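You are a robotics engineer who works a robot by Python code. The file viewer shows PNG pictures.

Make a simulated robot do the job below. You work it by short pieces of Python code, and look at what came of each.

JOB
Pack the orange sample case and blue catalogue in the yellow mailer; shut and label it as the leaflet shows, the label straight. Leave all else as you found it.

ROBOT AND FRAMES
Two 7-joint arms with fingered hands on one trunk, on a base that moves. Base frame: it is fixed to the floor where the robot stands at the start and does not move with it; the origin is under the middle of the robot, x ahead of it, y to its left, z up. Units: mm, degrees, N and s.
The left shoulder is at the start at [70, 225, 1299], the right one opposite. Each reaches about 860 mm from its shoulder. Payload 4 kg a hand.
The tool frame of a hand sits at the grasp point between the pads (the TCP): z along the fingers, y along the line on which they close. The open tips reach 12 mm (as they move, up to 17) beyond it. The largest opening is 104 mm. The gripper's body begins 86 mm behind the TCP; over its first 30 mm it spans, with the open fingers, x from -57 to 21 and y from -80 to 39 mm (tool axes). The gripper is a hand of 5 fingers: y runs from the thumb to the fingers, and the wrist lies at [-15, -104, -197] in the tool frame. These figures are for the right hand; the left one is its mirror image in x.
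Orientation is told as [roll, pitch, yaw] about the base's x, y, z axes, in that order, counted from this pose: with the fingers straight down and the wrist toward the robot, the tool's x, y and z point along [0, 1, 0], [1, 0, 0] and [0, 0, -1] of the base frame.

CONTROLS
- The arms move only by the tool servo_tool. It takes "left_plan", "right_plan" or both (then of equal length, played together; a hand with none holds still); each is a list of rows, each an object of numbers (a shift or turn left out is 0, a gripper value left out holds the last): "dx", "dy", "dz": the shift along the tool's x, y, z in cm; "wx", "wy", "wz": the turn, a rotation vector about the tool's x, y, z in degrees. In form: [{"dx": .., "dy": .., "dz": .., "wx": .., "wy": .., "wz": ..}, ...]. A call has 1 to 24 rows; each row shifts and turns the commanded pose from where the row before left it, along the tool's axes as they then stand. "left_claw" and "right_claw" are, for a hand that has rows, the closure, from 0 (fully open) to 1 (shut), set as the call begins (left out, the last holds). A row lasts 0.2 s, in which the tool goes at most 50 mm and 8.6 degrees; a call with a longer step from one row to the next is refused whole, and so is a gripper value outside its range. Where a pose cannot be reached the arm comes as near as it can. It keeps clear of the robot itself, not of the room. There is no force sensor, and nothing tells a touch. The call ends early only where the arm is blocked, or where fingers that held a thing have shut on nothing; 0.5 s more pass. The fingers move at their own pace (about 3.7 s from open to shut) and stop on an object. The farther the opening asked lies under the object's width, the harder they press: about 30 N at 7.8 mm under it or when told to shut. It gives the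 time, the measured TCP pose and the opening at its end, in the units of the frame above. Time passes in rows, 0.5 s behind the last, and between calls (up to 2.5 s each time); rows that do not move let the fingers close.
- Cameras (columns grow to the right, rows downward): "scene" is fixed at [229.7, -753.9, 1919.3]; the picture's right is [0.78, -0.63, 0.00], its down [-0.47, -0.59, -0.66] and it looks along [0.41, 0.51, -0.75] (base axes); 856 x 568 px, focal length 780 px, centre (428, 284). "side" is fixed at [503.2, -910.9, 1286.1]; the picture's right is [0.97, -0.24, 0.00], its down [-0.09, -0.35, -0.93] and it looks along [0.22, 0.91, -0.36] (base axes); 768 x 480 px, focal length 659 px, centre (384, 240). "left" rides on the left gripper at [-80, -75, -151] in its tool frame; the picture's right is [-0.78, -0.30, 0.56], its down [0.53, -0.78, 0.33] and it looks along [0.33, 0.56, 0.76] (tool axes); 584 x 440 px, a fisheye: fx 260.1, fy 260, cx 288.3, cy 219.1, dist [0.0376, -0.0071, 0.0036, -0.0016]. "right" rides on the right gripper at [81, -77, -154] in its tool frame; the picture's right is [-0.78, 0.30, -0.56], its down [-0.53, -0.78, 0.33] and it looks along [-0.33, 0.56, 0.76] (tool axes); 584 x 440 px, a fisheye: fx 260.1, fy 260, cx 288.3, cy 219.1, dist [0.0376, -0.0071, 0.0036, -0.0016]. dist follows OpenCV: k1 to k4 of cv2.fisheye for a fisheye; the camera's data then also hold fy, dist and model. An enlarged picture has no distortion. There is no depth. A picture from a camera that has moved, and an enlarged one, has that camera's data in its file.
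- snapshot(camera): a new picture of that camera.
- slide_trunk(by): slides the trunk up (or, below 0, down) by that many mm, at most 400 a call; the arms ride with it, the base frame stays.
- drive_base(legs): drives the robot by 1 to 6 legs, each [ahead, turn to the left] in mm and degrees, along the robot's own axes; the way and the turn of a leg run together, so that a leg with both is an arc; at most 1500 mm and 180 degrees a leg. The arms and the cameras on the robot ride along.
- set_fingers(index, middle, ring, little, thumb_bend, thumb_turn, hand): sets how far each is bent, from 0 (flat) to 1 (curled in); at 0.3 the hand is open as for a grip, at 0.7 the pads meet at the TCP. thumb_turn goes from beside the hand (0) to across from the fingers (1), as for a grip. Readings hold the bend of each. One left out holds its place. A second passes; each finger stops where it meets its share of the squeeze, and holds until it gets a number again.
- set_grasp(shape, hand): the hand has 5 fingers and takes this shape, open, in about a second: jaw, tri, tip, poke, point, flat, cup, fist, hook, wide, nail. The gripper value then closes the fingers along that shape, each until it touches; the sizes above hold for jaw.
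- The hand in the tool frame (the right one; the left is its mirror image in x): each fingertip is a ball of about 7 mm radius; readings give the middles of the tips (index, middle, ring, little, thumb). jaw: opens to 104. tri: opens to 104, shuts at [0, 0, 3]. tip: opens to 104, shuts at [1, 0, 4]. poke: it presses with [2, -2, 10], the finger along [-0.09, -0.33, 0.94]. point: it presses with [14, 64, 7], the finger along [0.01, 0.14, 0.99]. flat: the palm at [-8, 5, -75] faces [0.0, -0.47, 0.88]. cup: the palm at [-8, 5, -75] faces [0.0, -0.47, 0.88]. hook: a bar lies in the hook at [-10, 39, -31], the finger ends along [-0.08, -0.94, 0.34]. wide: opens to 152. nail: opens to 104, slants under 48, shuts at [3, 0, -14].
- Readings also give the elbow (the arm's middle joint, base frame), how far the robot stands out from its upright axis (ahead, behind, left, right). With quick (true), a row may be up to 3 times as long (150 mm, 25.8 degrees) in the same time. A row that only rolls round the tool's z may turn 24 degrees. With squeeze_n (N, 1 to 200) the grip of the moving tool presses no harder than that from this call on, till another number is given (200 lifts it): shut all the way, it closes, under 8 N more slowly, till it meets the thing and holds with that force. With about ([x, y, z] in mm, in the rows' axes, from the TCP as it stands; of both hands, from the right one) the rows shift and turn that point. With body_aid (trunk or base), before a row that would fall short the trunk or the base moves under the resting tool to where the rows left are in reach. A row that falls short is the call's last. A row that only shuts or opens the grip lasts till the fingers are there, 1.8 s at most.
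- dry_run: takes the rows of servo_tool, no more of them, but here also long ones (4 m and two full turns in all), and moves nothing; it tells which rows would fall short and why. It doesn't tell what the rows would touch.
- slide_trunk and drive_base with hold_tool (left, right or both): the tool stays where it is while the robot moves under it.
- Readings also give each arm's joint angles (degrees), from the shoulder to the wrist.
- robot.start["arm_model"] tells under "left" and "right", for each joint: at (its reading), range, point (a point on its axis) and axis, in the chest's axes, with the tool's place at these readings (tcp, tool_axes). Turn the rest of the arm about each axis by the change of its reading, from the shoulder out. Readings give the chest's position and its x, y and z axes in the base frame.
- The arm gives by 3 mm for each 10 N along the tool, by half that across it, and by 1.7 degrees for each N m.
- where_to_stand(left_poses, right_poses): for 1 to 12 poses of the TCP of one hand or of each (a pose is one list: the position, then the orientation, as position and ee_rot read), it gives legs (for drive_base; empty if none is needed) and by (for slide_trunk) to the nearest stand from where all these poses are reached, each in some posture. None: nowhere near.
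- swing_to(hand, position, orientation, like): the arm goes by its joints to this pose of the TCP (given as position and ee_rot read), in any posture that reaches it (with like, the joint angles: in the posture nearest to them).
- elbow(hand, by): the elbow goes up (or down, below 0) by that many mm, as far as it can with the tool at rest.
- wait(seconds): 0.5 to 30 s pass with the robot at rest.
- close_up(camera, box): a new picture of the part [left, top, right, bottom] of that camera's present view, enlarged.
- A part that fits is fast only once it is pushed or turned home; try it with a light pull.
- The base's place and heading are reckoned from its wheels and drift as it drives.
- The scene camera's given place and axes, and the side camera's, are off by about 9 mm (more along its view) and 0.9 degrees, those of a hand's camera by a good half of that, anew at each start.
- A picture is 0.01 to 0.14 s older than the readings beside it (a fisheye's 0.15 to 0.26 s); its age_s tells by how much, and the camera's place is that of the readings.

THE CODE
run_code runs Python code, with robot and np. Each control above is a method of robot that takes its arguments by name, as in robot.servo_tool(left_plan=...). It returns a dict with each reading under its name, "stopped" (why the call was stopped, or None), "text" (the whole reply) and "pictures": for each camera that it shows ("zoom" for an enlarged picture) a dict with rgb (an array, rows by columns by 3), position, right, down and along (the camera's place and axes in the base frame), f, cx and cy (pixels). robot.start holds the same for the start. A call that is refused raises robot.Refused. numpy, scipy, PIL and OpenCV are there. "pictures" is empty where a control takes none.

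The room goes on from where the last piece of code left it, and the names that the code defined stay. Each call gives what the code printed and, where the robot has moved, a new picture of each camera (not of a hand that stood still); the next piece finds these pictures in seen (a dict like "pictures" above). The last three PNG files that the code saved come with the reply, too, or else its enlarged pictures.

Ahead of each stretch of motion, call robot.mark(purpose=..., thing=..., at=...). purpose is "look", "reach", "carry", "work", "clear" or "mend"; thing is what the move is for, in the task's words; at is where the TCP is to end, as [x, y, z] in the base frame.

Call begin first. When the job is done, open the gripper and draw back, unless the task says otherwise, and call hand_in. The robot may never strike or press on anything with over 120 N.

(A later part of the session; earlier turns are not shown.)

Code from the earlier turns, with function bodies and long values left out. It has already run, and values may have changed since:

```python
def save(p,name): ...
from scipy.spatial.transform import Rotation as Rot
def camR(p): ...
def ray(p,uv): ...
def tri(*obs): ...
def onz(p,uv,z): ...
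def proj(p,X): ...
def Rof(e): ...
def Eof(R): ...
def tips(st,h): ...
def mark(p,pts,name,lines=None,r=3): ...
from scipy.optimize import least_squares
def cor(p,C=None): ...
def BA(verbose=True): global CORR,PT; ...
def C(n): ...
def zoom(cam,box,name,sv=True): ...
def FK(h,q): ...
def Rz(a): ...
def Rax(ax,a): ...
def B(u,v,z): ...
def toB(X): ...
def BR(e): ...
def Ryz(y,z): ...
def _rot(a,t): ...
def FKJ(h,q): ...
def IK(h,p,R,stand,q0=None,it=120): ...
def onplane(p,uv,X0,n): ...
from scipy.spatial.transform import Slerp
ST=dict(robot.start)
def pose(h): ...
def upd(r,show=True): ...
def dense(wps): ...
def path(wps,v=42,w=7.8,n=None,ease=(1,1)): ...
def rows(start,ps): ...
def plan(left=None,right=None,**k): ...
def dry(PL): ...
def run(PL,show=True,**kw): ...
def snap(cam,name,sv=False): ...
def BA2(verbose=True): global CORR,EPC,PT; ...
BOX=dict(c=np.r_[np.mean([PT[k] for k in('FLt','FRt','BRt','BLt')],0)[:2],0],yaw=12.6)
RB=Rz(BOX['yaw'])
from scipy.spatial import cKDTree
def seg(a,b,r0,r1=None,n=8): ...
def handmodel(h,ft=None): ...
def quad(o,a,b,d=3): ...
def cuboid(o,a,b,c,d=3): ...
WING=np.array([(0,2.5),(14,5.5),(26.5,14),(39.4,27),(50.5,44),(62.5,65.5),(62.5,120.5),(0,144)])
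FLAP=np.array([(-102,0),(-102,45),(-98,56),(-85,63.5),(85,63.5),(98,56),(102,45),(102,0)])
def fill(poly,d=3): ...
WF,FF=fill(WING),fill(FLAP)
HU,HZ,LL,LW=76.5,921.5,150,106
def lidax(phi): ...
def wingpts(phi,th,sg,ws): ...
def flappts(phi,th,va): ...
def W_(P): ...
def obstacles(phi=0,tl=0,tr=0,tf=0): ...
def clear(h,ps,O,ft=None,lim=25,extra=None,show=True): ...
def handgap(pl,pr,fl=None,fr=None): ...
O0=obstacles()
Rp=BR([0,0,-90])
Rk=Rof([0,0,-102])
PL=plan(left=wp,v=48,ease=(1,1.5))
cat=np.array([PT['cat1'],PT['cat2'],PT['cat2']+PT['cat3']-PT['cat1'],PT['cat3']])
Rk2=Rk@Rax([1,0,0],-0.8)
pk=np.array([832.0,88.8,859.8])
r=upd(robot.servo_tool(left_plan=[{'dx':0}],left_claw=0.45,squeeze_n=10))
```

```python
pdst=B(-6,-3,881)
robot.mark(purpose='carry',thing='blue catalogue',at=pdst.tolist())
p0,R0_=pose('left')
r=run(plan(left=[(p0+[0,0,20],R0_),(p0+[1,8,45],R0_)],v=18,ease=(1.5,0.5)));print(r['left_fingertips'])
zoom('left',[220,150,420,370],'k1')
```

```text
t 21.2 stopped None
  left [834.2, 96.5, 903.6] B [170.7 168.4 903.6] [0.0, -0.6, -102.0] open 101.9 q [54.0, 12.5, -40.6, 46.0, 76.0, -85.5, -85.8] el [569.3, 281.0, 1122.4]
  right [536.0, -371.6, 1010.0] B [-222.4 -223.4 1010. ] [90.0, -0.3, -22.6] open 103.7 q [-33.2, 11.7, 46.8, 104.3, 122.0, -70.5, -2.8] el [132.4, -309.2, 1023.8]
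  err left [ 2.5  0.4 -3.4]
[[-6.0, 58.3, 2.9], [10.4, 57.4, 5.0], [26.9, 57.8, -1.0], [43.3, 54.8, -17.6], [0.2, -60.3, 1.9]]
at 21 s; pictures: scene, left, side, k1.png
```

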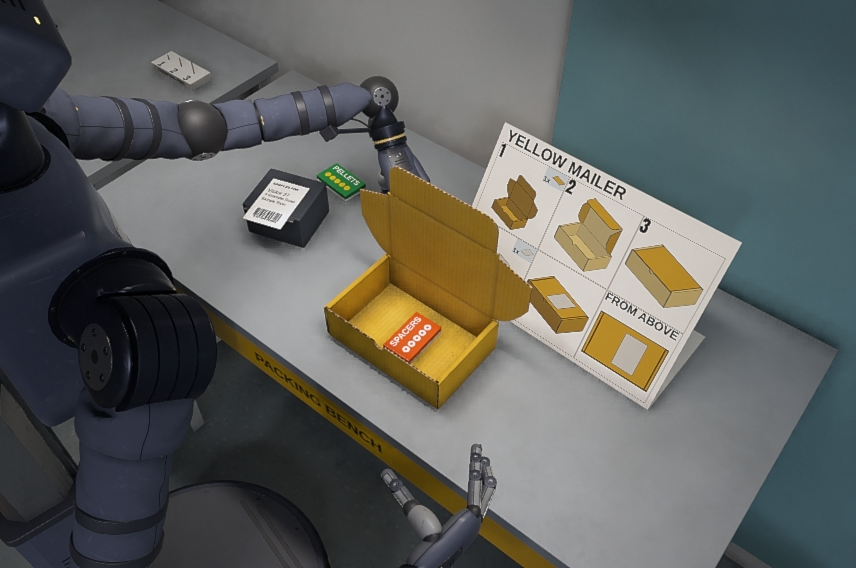

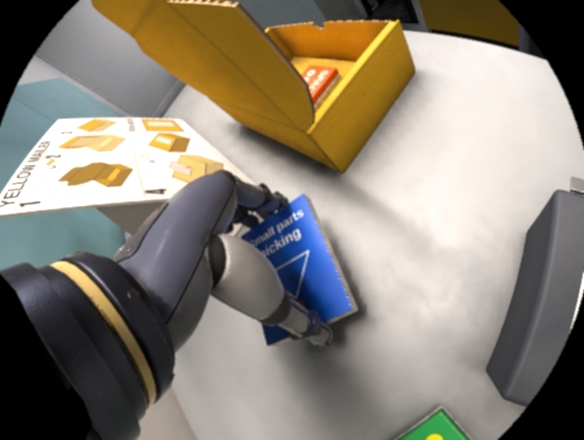

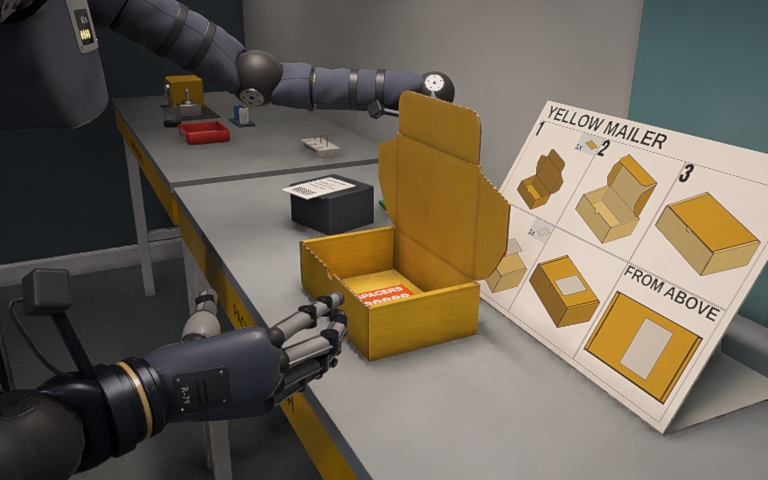

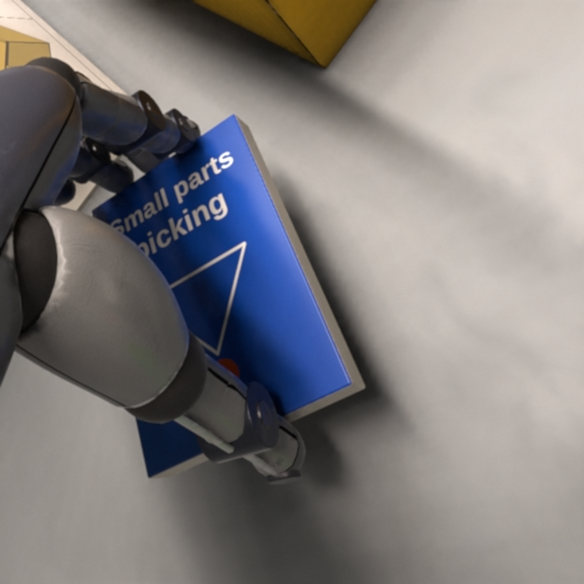

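```python
p0,R0_=pose('left');Rp2=Rp@Rax([1,0,0],-0.8)
wp=[(pk-60*Rk[:,1]+[0,0,88],Rk),(B(85,276,965),BR([0,0,-106])),(B(5,240,968),BR([0,0,-97])),(B(-12,70,962),Rp2),(B(-7,0,925),Rp2),(B(-7,-3,881.5),Rp2)]
PL=plan(left=wp,v=40,ease=(1.5,1.5))
ld=quad([-30,-52,12],[74,0,0],[0,105,0],8);clear('left',PL['left'],O0,extra=np.c_[ld,np.zeros(len(ld))])
r=run(PL);print(r['left_fingertips'])
zoom('left',[220,150,420,370],'k1');zoom('scene',[320,250,510,415],'k2')
```

```text
left {'walls': (24.8, 'load', 12), 'lid': (22.5, 'wrist', 14), 'flap': (22.5, 'wrist', 14), 'table': (17.8, 'load', 16)}
t 25.1 stopped None
  left [696.4, -112.7, 882.3] B [ -9.4  -5.7 882.3] [0.0, -1.0, -77.6] open 98.5 q [34.5, 5.3, -53.3, 84.4, 46.4, -66.7, -25.8] el [494.5, 239.6, 1036.8]
  right [536.0, -371.8, 1009.9] B [-222.4 -223.6 1009.9] [90.0, -0.3, -22.6] open 103.7 q [-33.2, 11.7, 46.8, 104.5, 122.0, -70.4, -2.6] el [133.2, -306.0, 1023.5]
  err left [-1.7 -3.1  0.8]
[[-6.0, 58.3, 2.9], [10.4, 57.7, 3.6], [27.0, 58.0, -0.2], [43.3, 54.8, -17.6], [0.3, -58.8, 2.0]]
at 25 s; pictures: scene, left, side, k1.png, k2.png
```

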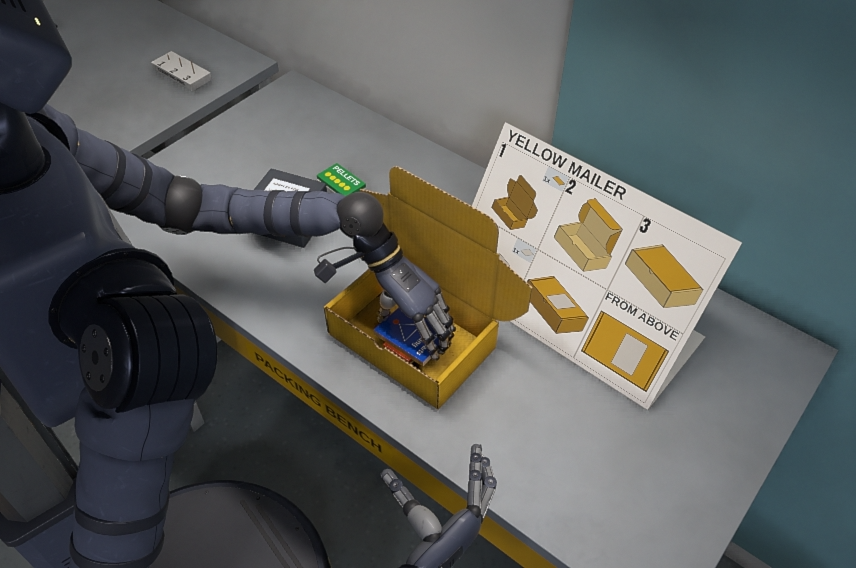

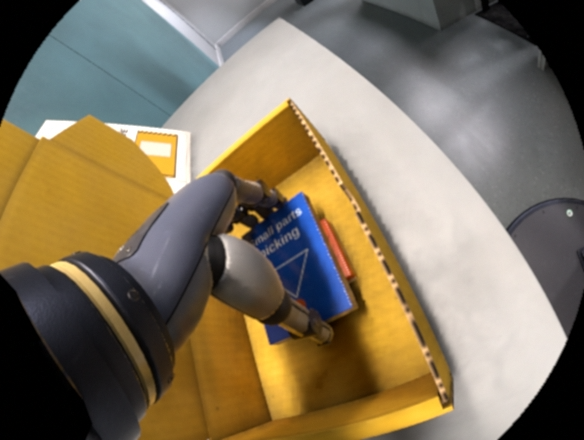

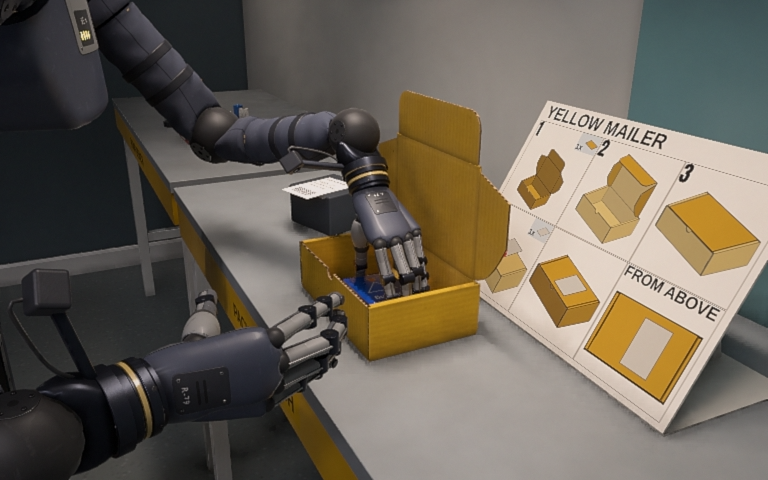

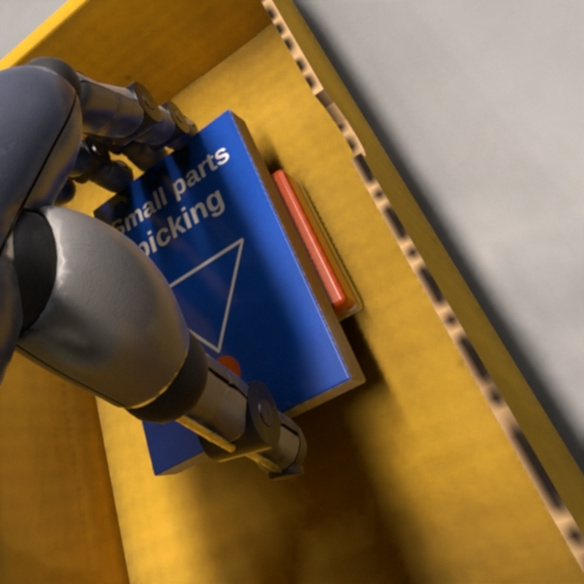

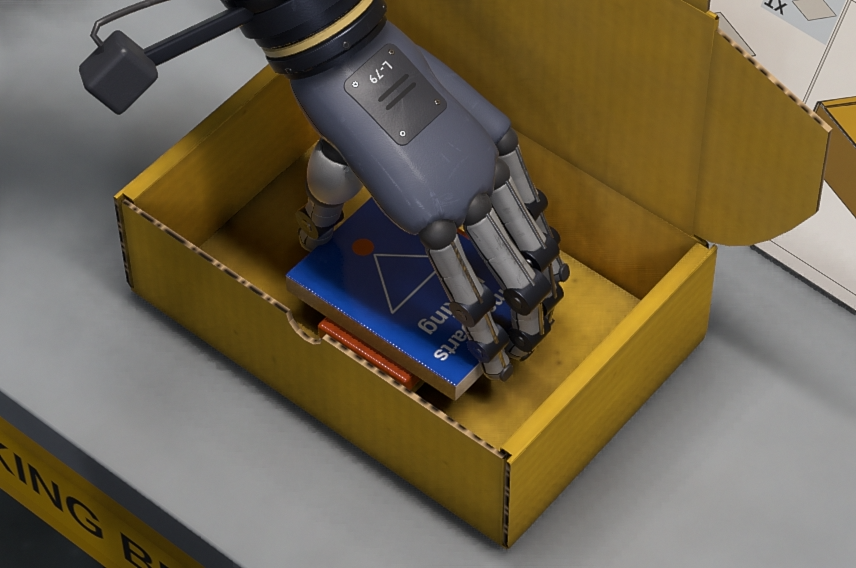

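```python
robot.mark(purpose='clear',thing='blue catalogue',at=list(ST['left_position']))
r=upd(robot.servo_tool(left_plan=[{'dx':0}],left_claw=0.2,squeeze_n=200));print(r['left_fingertips'])
print([toB(PT[k]) for k in['lidTL','lidTR','wsp','sp1']])
def sideR(h,tilt=0,fwd=0):
    sg=1 if h=='left' else -1;t=np.radians(tilt)
    return Rz(BOX['yaw'])@Rz(sg*fwd)@Ryz([1,0,0],[0,-sg*np.cos(t),-np.sin(t)])
def touch(h,R,ref,X,n,cloud,gap=1.1,ft=None,parts=None):
    """TCP so that tool point ref comes along -n toward X until the hand touches cloud"""
    M=handmodel(h,ft);M={k:M[k] for k in (parts or M)};S=np.vstack(list(M.values()));nm=sum([[k]*len(M[k]) for k in M],[]);tr=cKDTree(cloud);d=45.
    for _ in range(60):
        p=X+n*d-R@np.array(ref);dd,ii=tr.query(S[:,:3]@R.T+p);dd=dd-S[:,3]-gap
        if dd.min()<0.1: break
        d-=dd.min()
    return p,nm[dd.argmin()],cloud[ii[dd.argmin()]],d
RF=sideR('left',48,0);ftL=np.array(ST['left_fingertips'])
def flap_pose(th,phi=0,R=None,a=47,v=55):
    R=RF if R is None else R
    return touch('left',R,ftL[2],W_(flappts(phi,th,[v,a]))[0],-Rz(BOX['yaw'])@lidax(phi+th)[1],W_(flappts(phi,th,FF)))
FP=[]
for th in [0,15,30,45,60,75,90,105,122]:
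    p,nm,cpt,d=flap_pose(th);FP.append((th,p));print(th,toB(p),nm,toB(cpt),round(d,1),np.round(IK('left',p,RF,(230,0,0,1299),ST['left_joint angles'])[0]),clear('left',[(p,RF)],obstacles(0,0,0,th),show=False))
RS=sideR('right',0,35)
pstop,nm,cpt,d=touch('right',RS,ST['right_fingertips'][0],B(HU,5,1018),-RB[:,0],W_(quad([HU,-LW,HZ],[0,2*LW,0],[0,0,150])),gap=3.5);print(toB(pstop),nm)
print(clear('right',[(pstop,RS)],obstacles(0,130,0,122)),IK('right',pstop,RS,(230,0,0,1299),ST['right_joint angles']),handgap([(p,RF) for _,p in FP],[(pstop,RS)]))
```

```text
t 26.4 stopped None
  left [695.8, -110.8, 882.0] B [ -9.5  -3.7 882. ] [0.0, -1.0, -77.5] open 122.2 q [34.4, 5.4, -53.2, 84.6, 46.4, -66.6, -25.8] el [495.1, 239.5, 1033.1]
  right [535.9, -371.7, 1010.0] B [-222.5 -223.4 1010. ] [90.0, -0.3, -22.6] open 103.7 q [-33.2, 11.7, 46.8, 104.5, 122.0, -70.4, -2.6] el [133.2, -306.0, 1023.5]
[[-6.1, 67.6, -3.4], [10.7, 67.7, -1.2], [28.2, 69.2, -4.6], [43.3, 63.7, -22.7], [0.2, -69.8, -4.1]]
[array([  77. ,  106.6, 1072. ]), array([  77.1, -105.9, 1071.9]), array([  75.4,  117.1, 1042. ]), array([ 75.6,  87.4, 909.3])]
0 [  30.   31. 1134.] little [  76.5   88.2 1133.1] 22.7 [ 45.  14. -50. 122.  19. -90.  94.] {'flap': (1.1, 'little', 0)}
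15 [  11.4   31.  1136.7] little [  60.3   86.6 1131.9] 16.9 [ 46.  14. -53. 125.  18. -93.  96.] {'flap': (1.1, 'little', 0)}
30 [  -5.7   31.  1133.7] little [  45.2   86.6 1125.7] 12.2 [ 44.  12. -53. 128.  16. -95.  97.] {'flap': (1.1, 'little', 0)}
45 [ -19.1   31.  1127. ] little [  38.3   78.  1109.7] 9.6 [ 41.  10. -53. 129.  12. -96.  95.] {'flap': (1.1, 'little', 0)}
60 [ -29.4   31.  1117.4] ring [  34.9   54.  1095.5] 8.0 [ 36.   8. -52. 130.   8. -97.  92.] {'flap': (1.1, 'ring', 0)}
75 [ -36.    31.  1106.8] ring [  30.1   54.  1083.9] 8.0 [ 31.   7. -51. 131.   4. -96.  88.] {'flap': (1.1, 'ring', 0)}
90 [ -39.7   31.  1094.9] ring [  28.5   54.  1071.5] 8.0 [ 27.   6. -50. 131.   1. -94.  85.] {'flap': (1.1, 'ring', 0)}
105 [ -40.2   31.  1082.5] ring [  30.1   54.  1059.1] 8.0 [ 24.   5. -50. 130.  -1. -92.  84.] {'flap': (1.1, 'ring', 0)}
122 [ -36.8   31.  1068.8] ring [  35.8   54.  1046.1] 8.0 [ 21.   6. -49. 129.  -1. -89.  82.] {'flap': (1.1, 'ring', 0)}
[  15.1   36.4 1012.6] middle
right {'lid': (3.6, 'middle', 0), 'flap': (7.3, 'index', 0)}
{'lid': (3.6, 'middle', 0), 'flap': (7.3, 'index', 0)} (array([-14.1,  11.8, -11.8, 113.3,  74.7, -16.6,  24.7]), np.float64(4.9534035833932066e-11), array([ 239.7, -288.7,  980.3]), np.float64(30.666571246246605)) (51.6, 'middle', 'index', 8)
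at 26 s; pictures: scene, left, side
```

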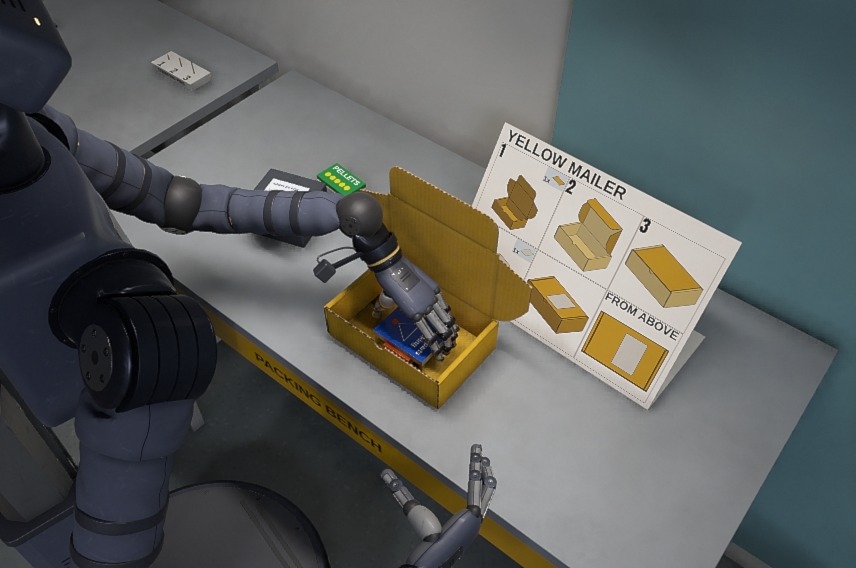

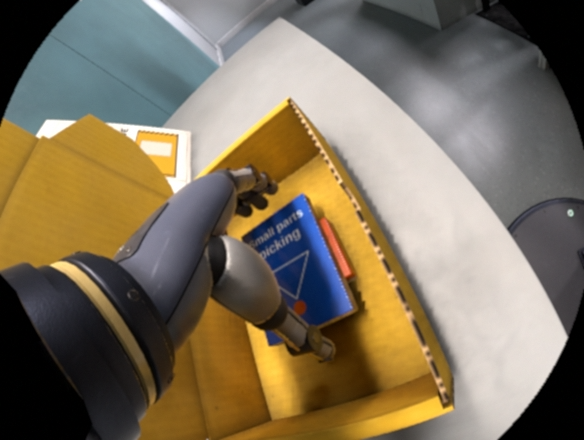

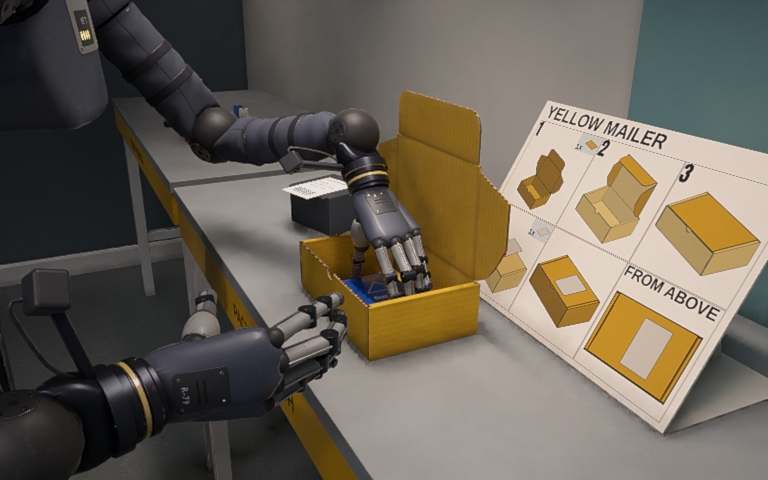

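```python
def slerp(Ra,Rb,t): return Slerp([0,1],Rot.from_matrix([Ra,Rb]))(t).as_matrix()
def both(pl,pr,dl=0,dr=0):
    pl=[pose('left')]*dl+list(pl);pr=[pose('right')]*dr+list(pr);n=max(len(pl),len(pr))
    return {'left':pl+[pl[-1]]*(n-len(pl)),'right':pr+[pr[-1]]*(n-len(pr))}
pstop=pstop-[0,0,6]
p0,R0_=pose('left')
pl=path([(p0,R0_),(B(-12,0,945),R0_),(B(-28,35,1050),slerp(R0_,RF,.4)),(B(-22,60,1150),slerp(R0_,RF,.75)),(B(25,55,1175),slerp(R0_,RF,.95)),(B(41,31,1136),RF)],v=45,w=8.3)
pr=path([pose('right'),(pstop-RB@[45,55,0],RS),(pstop,RS)],v=45,ease=(1,1.5))
PL=both(pl,pr,dr=len(pl)-len(pr))
clear('left',PL['left'],O0);clear('right',PL['right'],O0);print(handgap(PL['left'],PL['right']));dry(PL);
for i in range(len(pl)-7,len(pl)): clear('left',pl[i:i+1],O0)
```

```text
left {'lid': (21.5, 'little', 6), 'flap': (11.6, 'little', 14)}
right {'lid': (3.6, 'middle', 14)}
(112.5, 'thumb', 'thenar', 14)
15 rows; every row is in reach
left fingertips at the last pose, as now bent (base frame): [[806.0, -54.0, 1142.0], [803.0, -43.0, 1129.0], [801.0, -28.0, 1121.0], [790.0, -7.0, 1124.0], [670.0, -79.0, 1139.0]]
right fingertips at the last pose, as now bent (base frame): [[766.0, -86.0, 1012.0], [767.0, -85.0, 995.0], [766.0, -89.0, 978.0], [756.0, -106.0, 963.0], [657.0, -42.0, 1006.0]]
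left {'flap': (14.5, 'little', 0)}
left {'flap': (14.7, 'little', 0)}
left {'flap': (19.8, 'ring', 0)}
left {'flap': (17.5, 'ring', 0)}
left {}
left {'flap': (19.0, 'little', 0)}
left {'flap': (11.6, 'little', 0)}
at 26 s; pictures: scene, side
```

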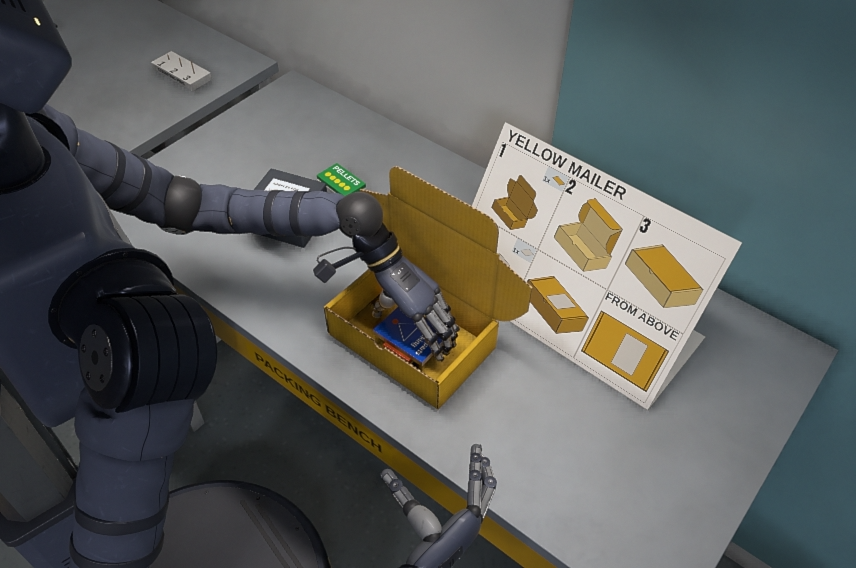

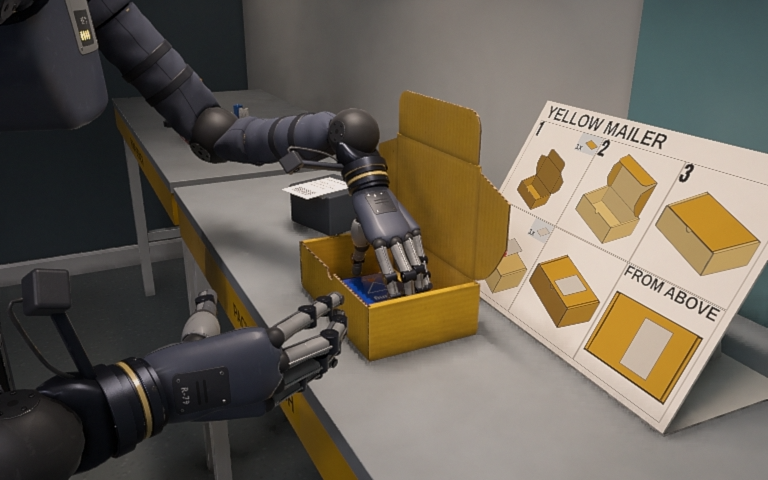

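```python
pl=path([(p0,R0_),(B(-14,0,945),R0_),(B(-34,35,1050),slerp(R0_,RF,.4)),(B(-30,60,1153),slerp(R0_,RF,.75)),(B(22,55,1179),slerp(R0_,RF,.95)),(B(41,31,1136),RF)],v=45,w=8.3)
PL=both(pl,pr,dr=len(pl)-len(pr))
robot.mark(purpose='reach',thing='front flap of the yellow mailer',at=pl[-1][0].tolist())
run(PL,squeeze_n=200)
def outline(phi,tl,tr,tf):
    c=lambda P:W_(np.vstack([P,P[:1]]))
    return [c(wingpts(phi,tl,1,WING)),c(wingpts(phi,tr,-1,WING)),c(flappts(phi,tf,FLAP)),c(np.array([[-77,119.3,922.7],[-77,-119.3,922.7],[77,-119.3,922.7],[77,119.3,922.7]])),W_([[-77,119,851],[-77,-119,851],[77,-119,851]])]
def look(*a,hand=None):
    zoom('scene',[290,130,560,420],'vs');zoom('side',[260,60,540,370],'vd')
    if a:
        mark(C('vs'),[[0,0,0]],'vs.png',outline(*a));mark(C('vd'),[[0,0,0]],'vd.png',outline(*a))
look(0,0,0,0)
```

```text
t 30.0 stopped None
  left [738.1, -68.1, 1136.0] B [  41.1   28.7 1136. ] [-42.1, 0.1, 12.6] open 122.4 q [45.6, 13.6, -48.9, 120.3, 19.7, -88.8, 92.0] el [542.1, 286.4, 1080.9]
  right [710.9, -67.6, 1006.8] B [  14.6   35.2 1006.8] [90.0, -0.3, -22.6] open 103.8 q [-13.9, 12.1, -12.5, 112.1, 77.9, -15.5, 21.1] el [240.6, -291.1, 978.6]
  err left [ 0.5 -2.2  0. ]
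  err right [-0.2 -1.4  0.2]
at 30 s; pictures: scene, right, left, side, vs.png, vd.png
```

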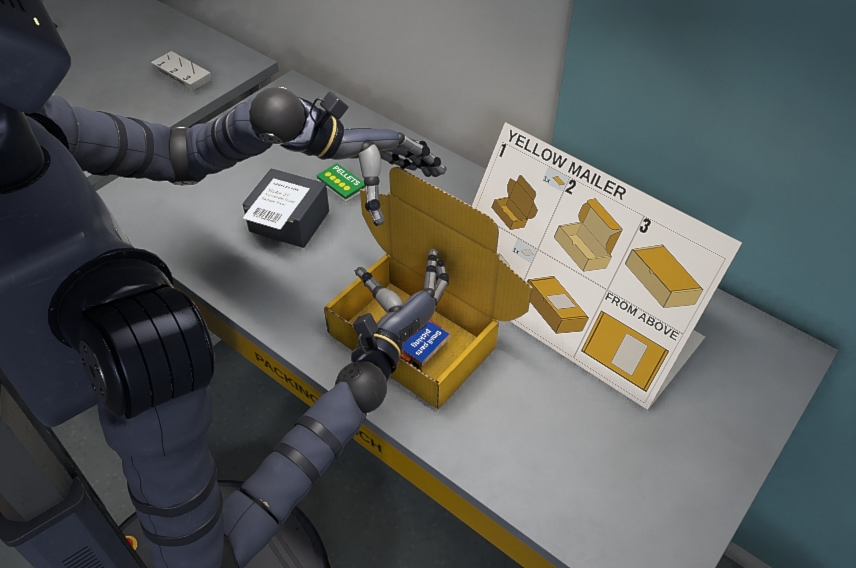

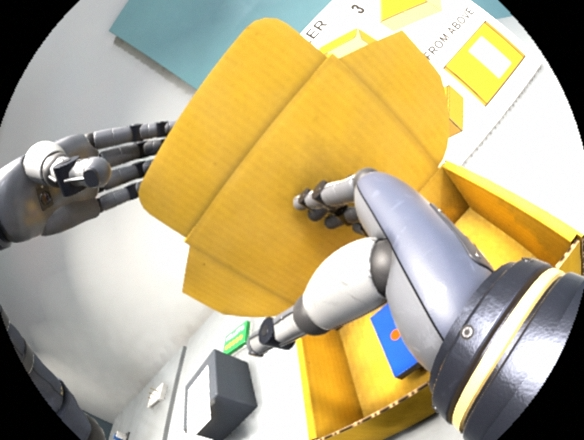

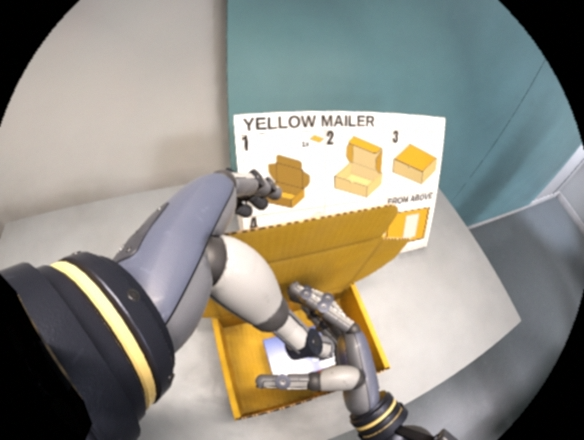

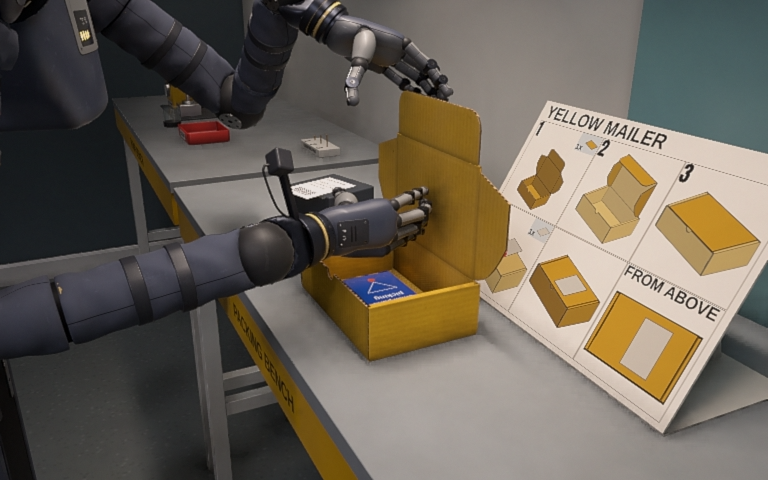

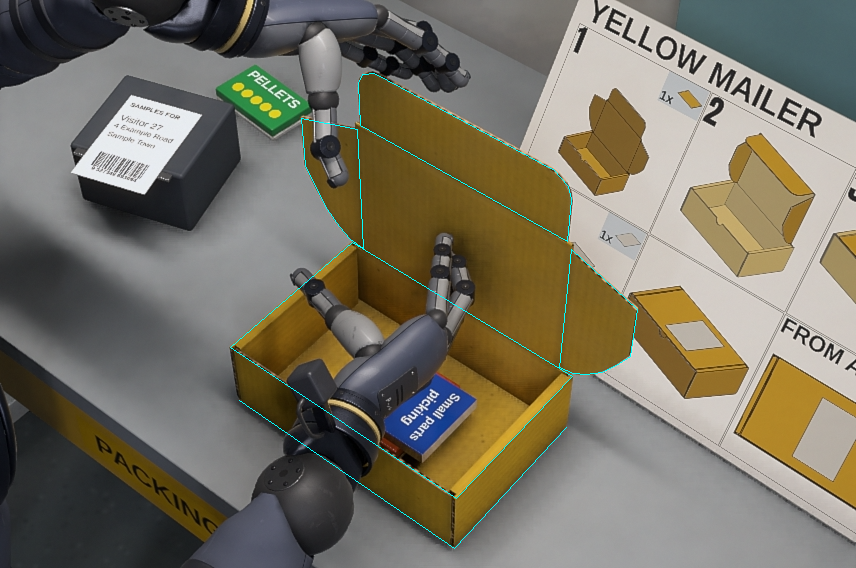

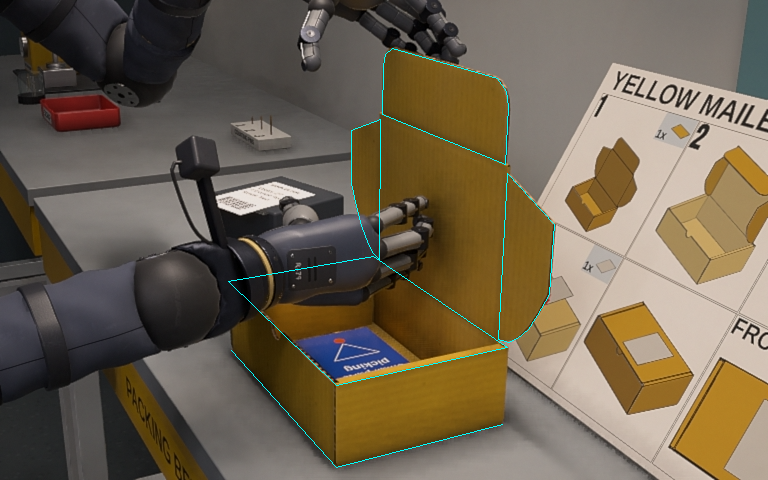

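```python
robot.mark(purpose='work',thing='front flap of the yellow mailer',at=flap_pose(122,2)[0].tolist())
ps=[(flap_pose(th,ph,a=45)[0],RF) for th,ph in[(0,0),(8,1),(20,2),(32,2),(44,2)]]
run({'left':ps})
look(2,0,0,44)
```

```text
t 31.5 stopped None
  left [676.0, -81.0, 1127.0] B [ -22.4   29.7 1127. ] [-41.9, -0.1, 12.6] open 122.0 q [43.4, 12.8, -55.8, 129.8, 13.8, -95.8, 98.9] el [531.5, 279.1, 1072.0]
  right [709.6, -67.6, 1005.7] B [  13.3   35.4 1005.7] [89.9, -0.3, -22.7] open 103.5 q [-13.9, 12.1, -12.4, 112.1, 78.0, -15.5, 21.0] el [235.2, -293.1, 979.0]
  err left [ 1.6 -1.   2. ]
at 31 s; pictures: scene, left, side, vs.png, vd.png
```

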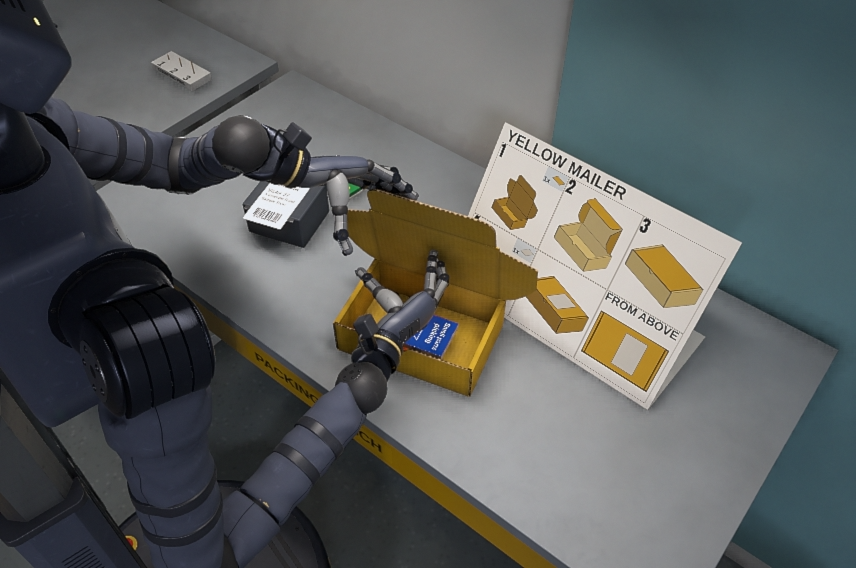

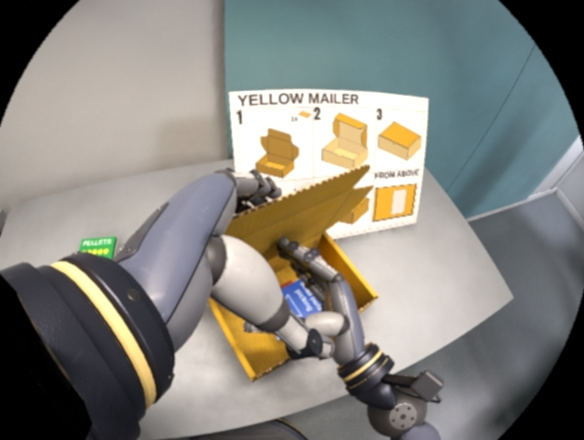

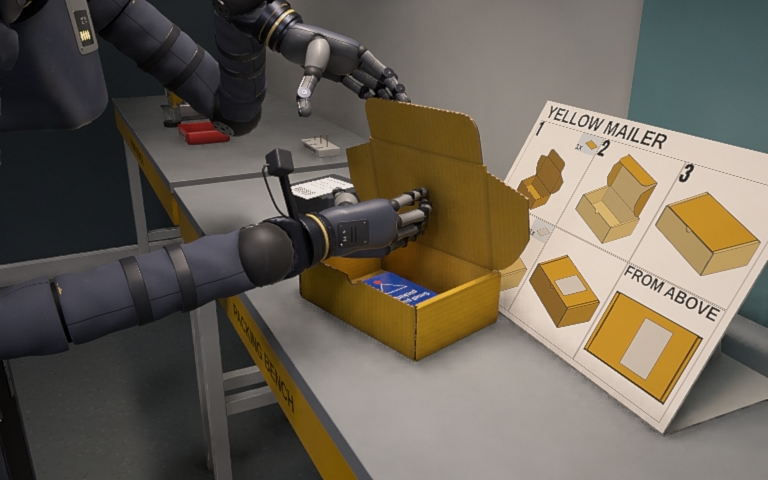

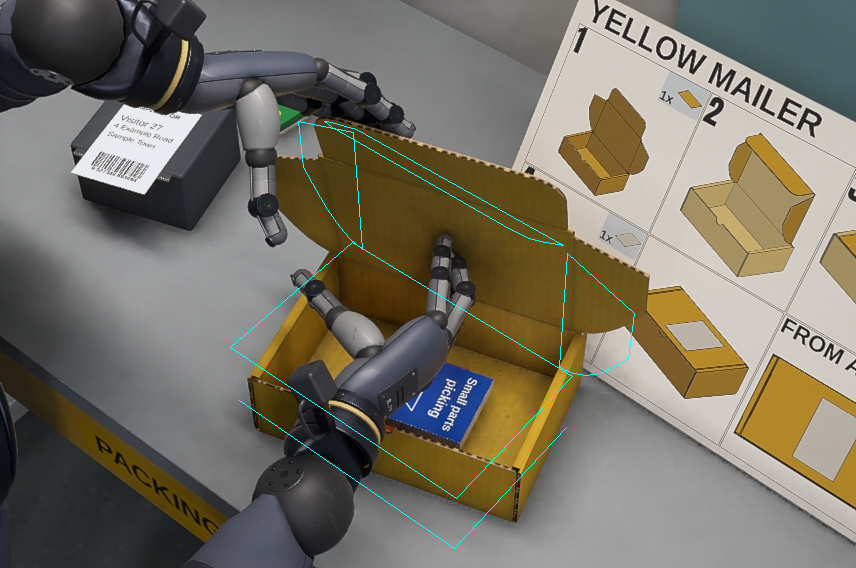

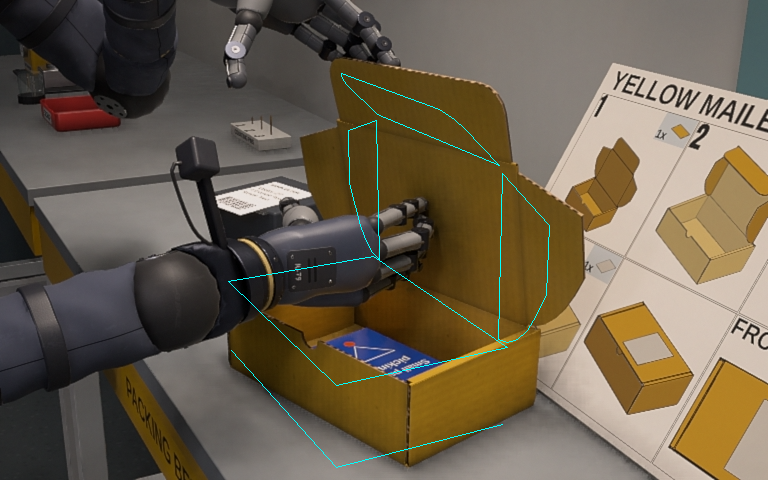

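```python
def feat(k,x):
    cx,cy,yaw,phi,tl,tr,tf=x
    F={'FLt':[-77,119.3,922.7],'FRt':[-77,-119.3,922.7],'BRt':[77,-119.3,922.7],'BLt':[77,119.3,922.7],'FLb':[-76.5,118.3,851],'FRb':[-77,-118.3,851],'BRb':[77,-118.3,851],'BLb':[77,118.3,851]}
    if k in F: p=F[k]
    elif k=='lidTL': p=flappts(phi,0,[106.3,0.4])[0]
    elif k=='lidTR': p=flappts(phi,0,[-106.3,0.4])[0]
    elif k[:5] in('wingL','wingR'): p=wingpts(phi,tl if k[4]=='L' else tr,1 if k[4]=='L' else -1,WING[int(k[5:] or 6)])[0]
    elif k[:4]=='flap': p=flappts(phi,tf,FLAP[int(k[4:])])[0]
    return np.array([cx,cy,0])+Rz(yaw)@np.array(p,float)
STATE=np.array([*BOX['c'][:2],BOX['yaw'],0,0,0,0.])
def fit(obs,x0=None,setit=True):
    global STATE,RB
    x0=STATE.copy() if x0 is None else np.array(x0,float)
    rs=[(k,*ray(C(n),(u,v))) for k,n,u,v in obs]
    def f(x):
        r=[]
        for k,o,d in rs:
            if isinstance(k,tuple):
                a,b=feat(k[0],x),feat(k[1],x);n=np.cross(b-a,d);r.append([(a-o)@n/np.linalg.norm(n),0,0])
            else: r.append(np.cross(feat(k,x)-o,d))
        return np.r_[np.ravel(r),(x-x0)*0.003]
    s=least_squares(f,x0,loss='soft_l1');print('state',s.x,'res',np.linalg.norm(s.fun[:-7].reshape(-1,3),axis=1))
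    if setit: STATE=s.x;BOX['c']=np.array([*s.x[:2],0]);BOX['yaw']=s.x[2];RB=Rz(s.x[2])
    return s.x
FE=('flap3','flap4')
fit([('FLt','vs',247,377),('FRt','vs',521,473),('FRb','vs',517,521),('BRt','vs',586,334),('FRt','vd',411,381),('FRb','vd',409,465),('BRt','vd',540,329),('lidTR','vd',516,163),('lidTL','vd',339,120),('wingL','vd',301,136),('wingR','vd',583,214),('wingR','vs',649,274),('lidTL','vs',320,155),(FE,'vd',420,72),(FE,'vd',470,81),(FE,'vs',500,166)])
look(*STATE[3:]);zoom('right',[130,0,480,330],'vr')
```

```text
state [ 721.3 -109.4   28.4   11.    -0.8   -0.8    3.9] res [0.8 0.8 1.4 1.5 2.6 1.3 0.2 0.3 1.2 1.3 0.9 0.3 1.1 0.2 0.3 0.2]
at 31 s; pictures: vs.png, vd.png, vr.png
```

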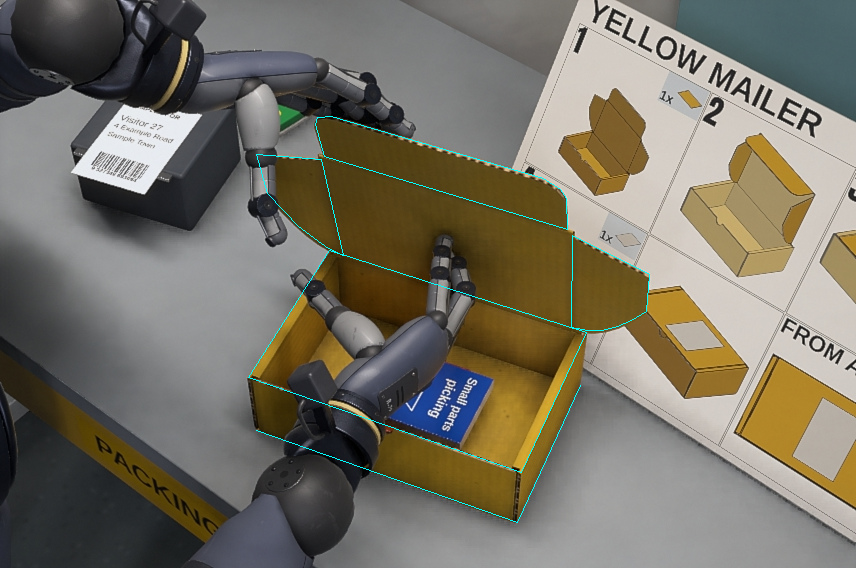

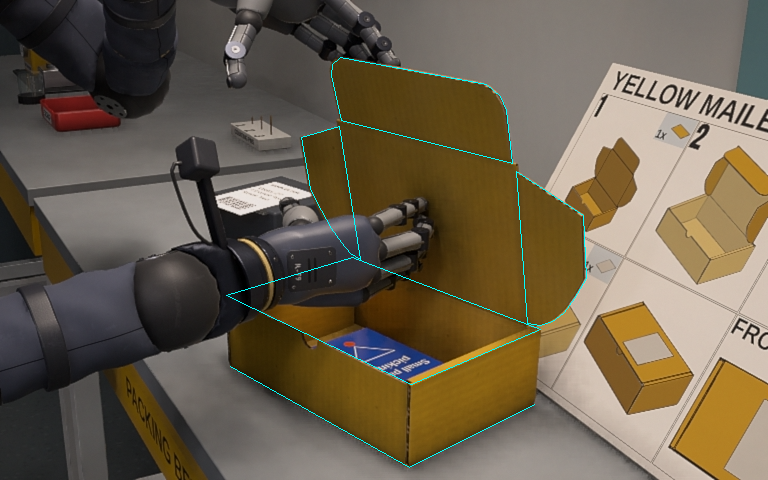

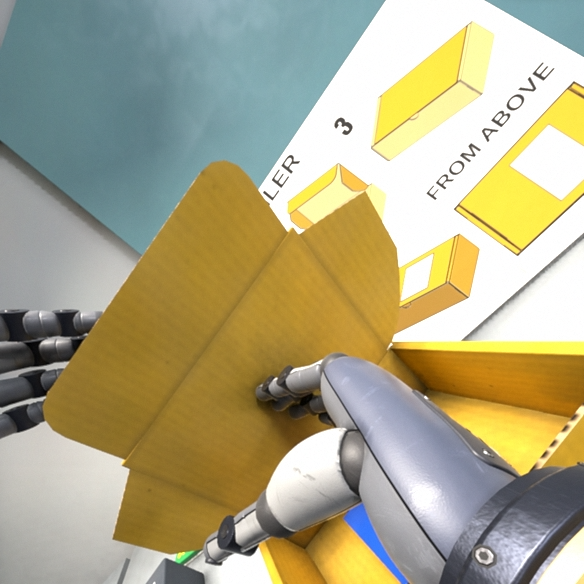

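```python
robot.mark(purpose='mend',thing='yellow mailer',at=list(ST['left_position']))
r=upd(robot.set_grasp(shape='flat',hand='left'));print(r['left_fingertips'],r['left_bend'])
look(*STATE[3:]);zoom('scene',[290,120,450,240],'vh');zoom('side',[260,0,440,125],'vh2',False)
```

```text
t 32.4 stopped None
  left [675.5, -81.1, 1126.6] B [ -26.8   46.6 1126.6] [-42.0, 0.1, 12.5] open 95.9 q [43.3, 12.6, -55.8, 129.7, 13.8, -95.9, 98.9] el [531.1, 278.0, 1069.2]
  right [711.5, -68.1, 1007.0] B [  11.   41. 1007.] [90.0, -0.3, -22.7] open 104.0 q [-13.9, 12.1, -12.4, 112.1, 78.0, -15.6, 21.1] el [240.7, -290.6, 978.8]
[[-11.6, 93.7, -22.2], [10.8, 103.6, -17.3], [31.8, 95.1, -21.2], [51.0, 72.6, -32.1], [-48.8, 51.0, -43.7]] [0.02, 0.02, 0.02, 0.05, 0.33, 0.1]
at 32 s; pictures: scene, left, side, vs.png, vd.png, vh.png
```

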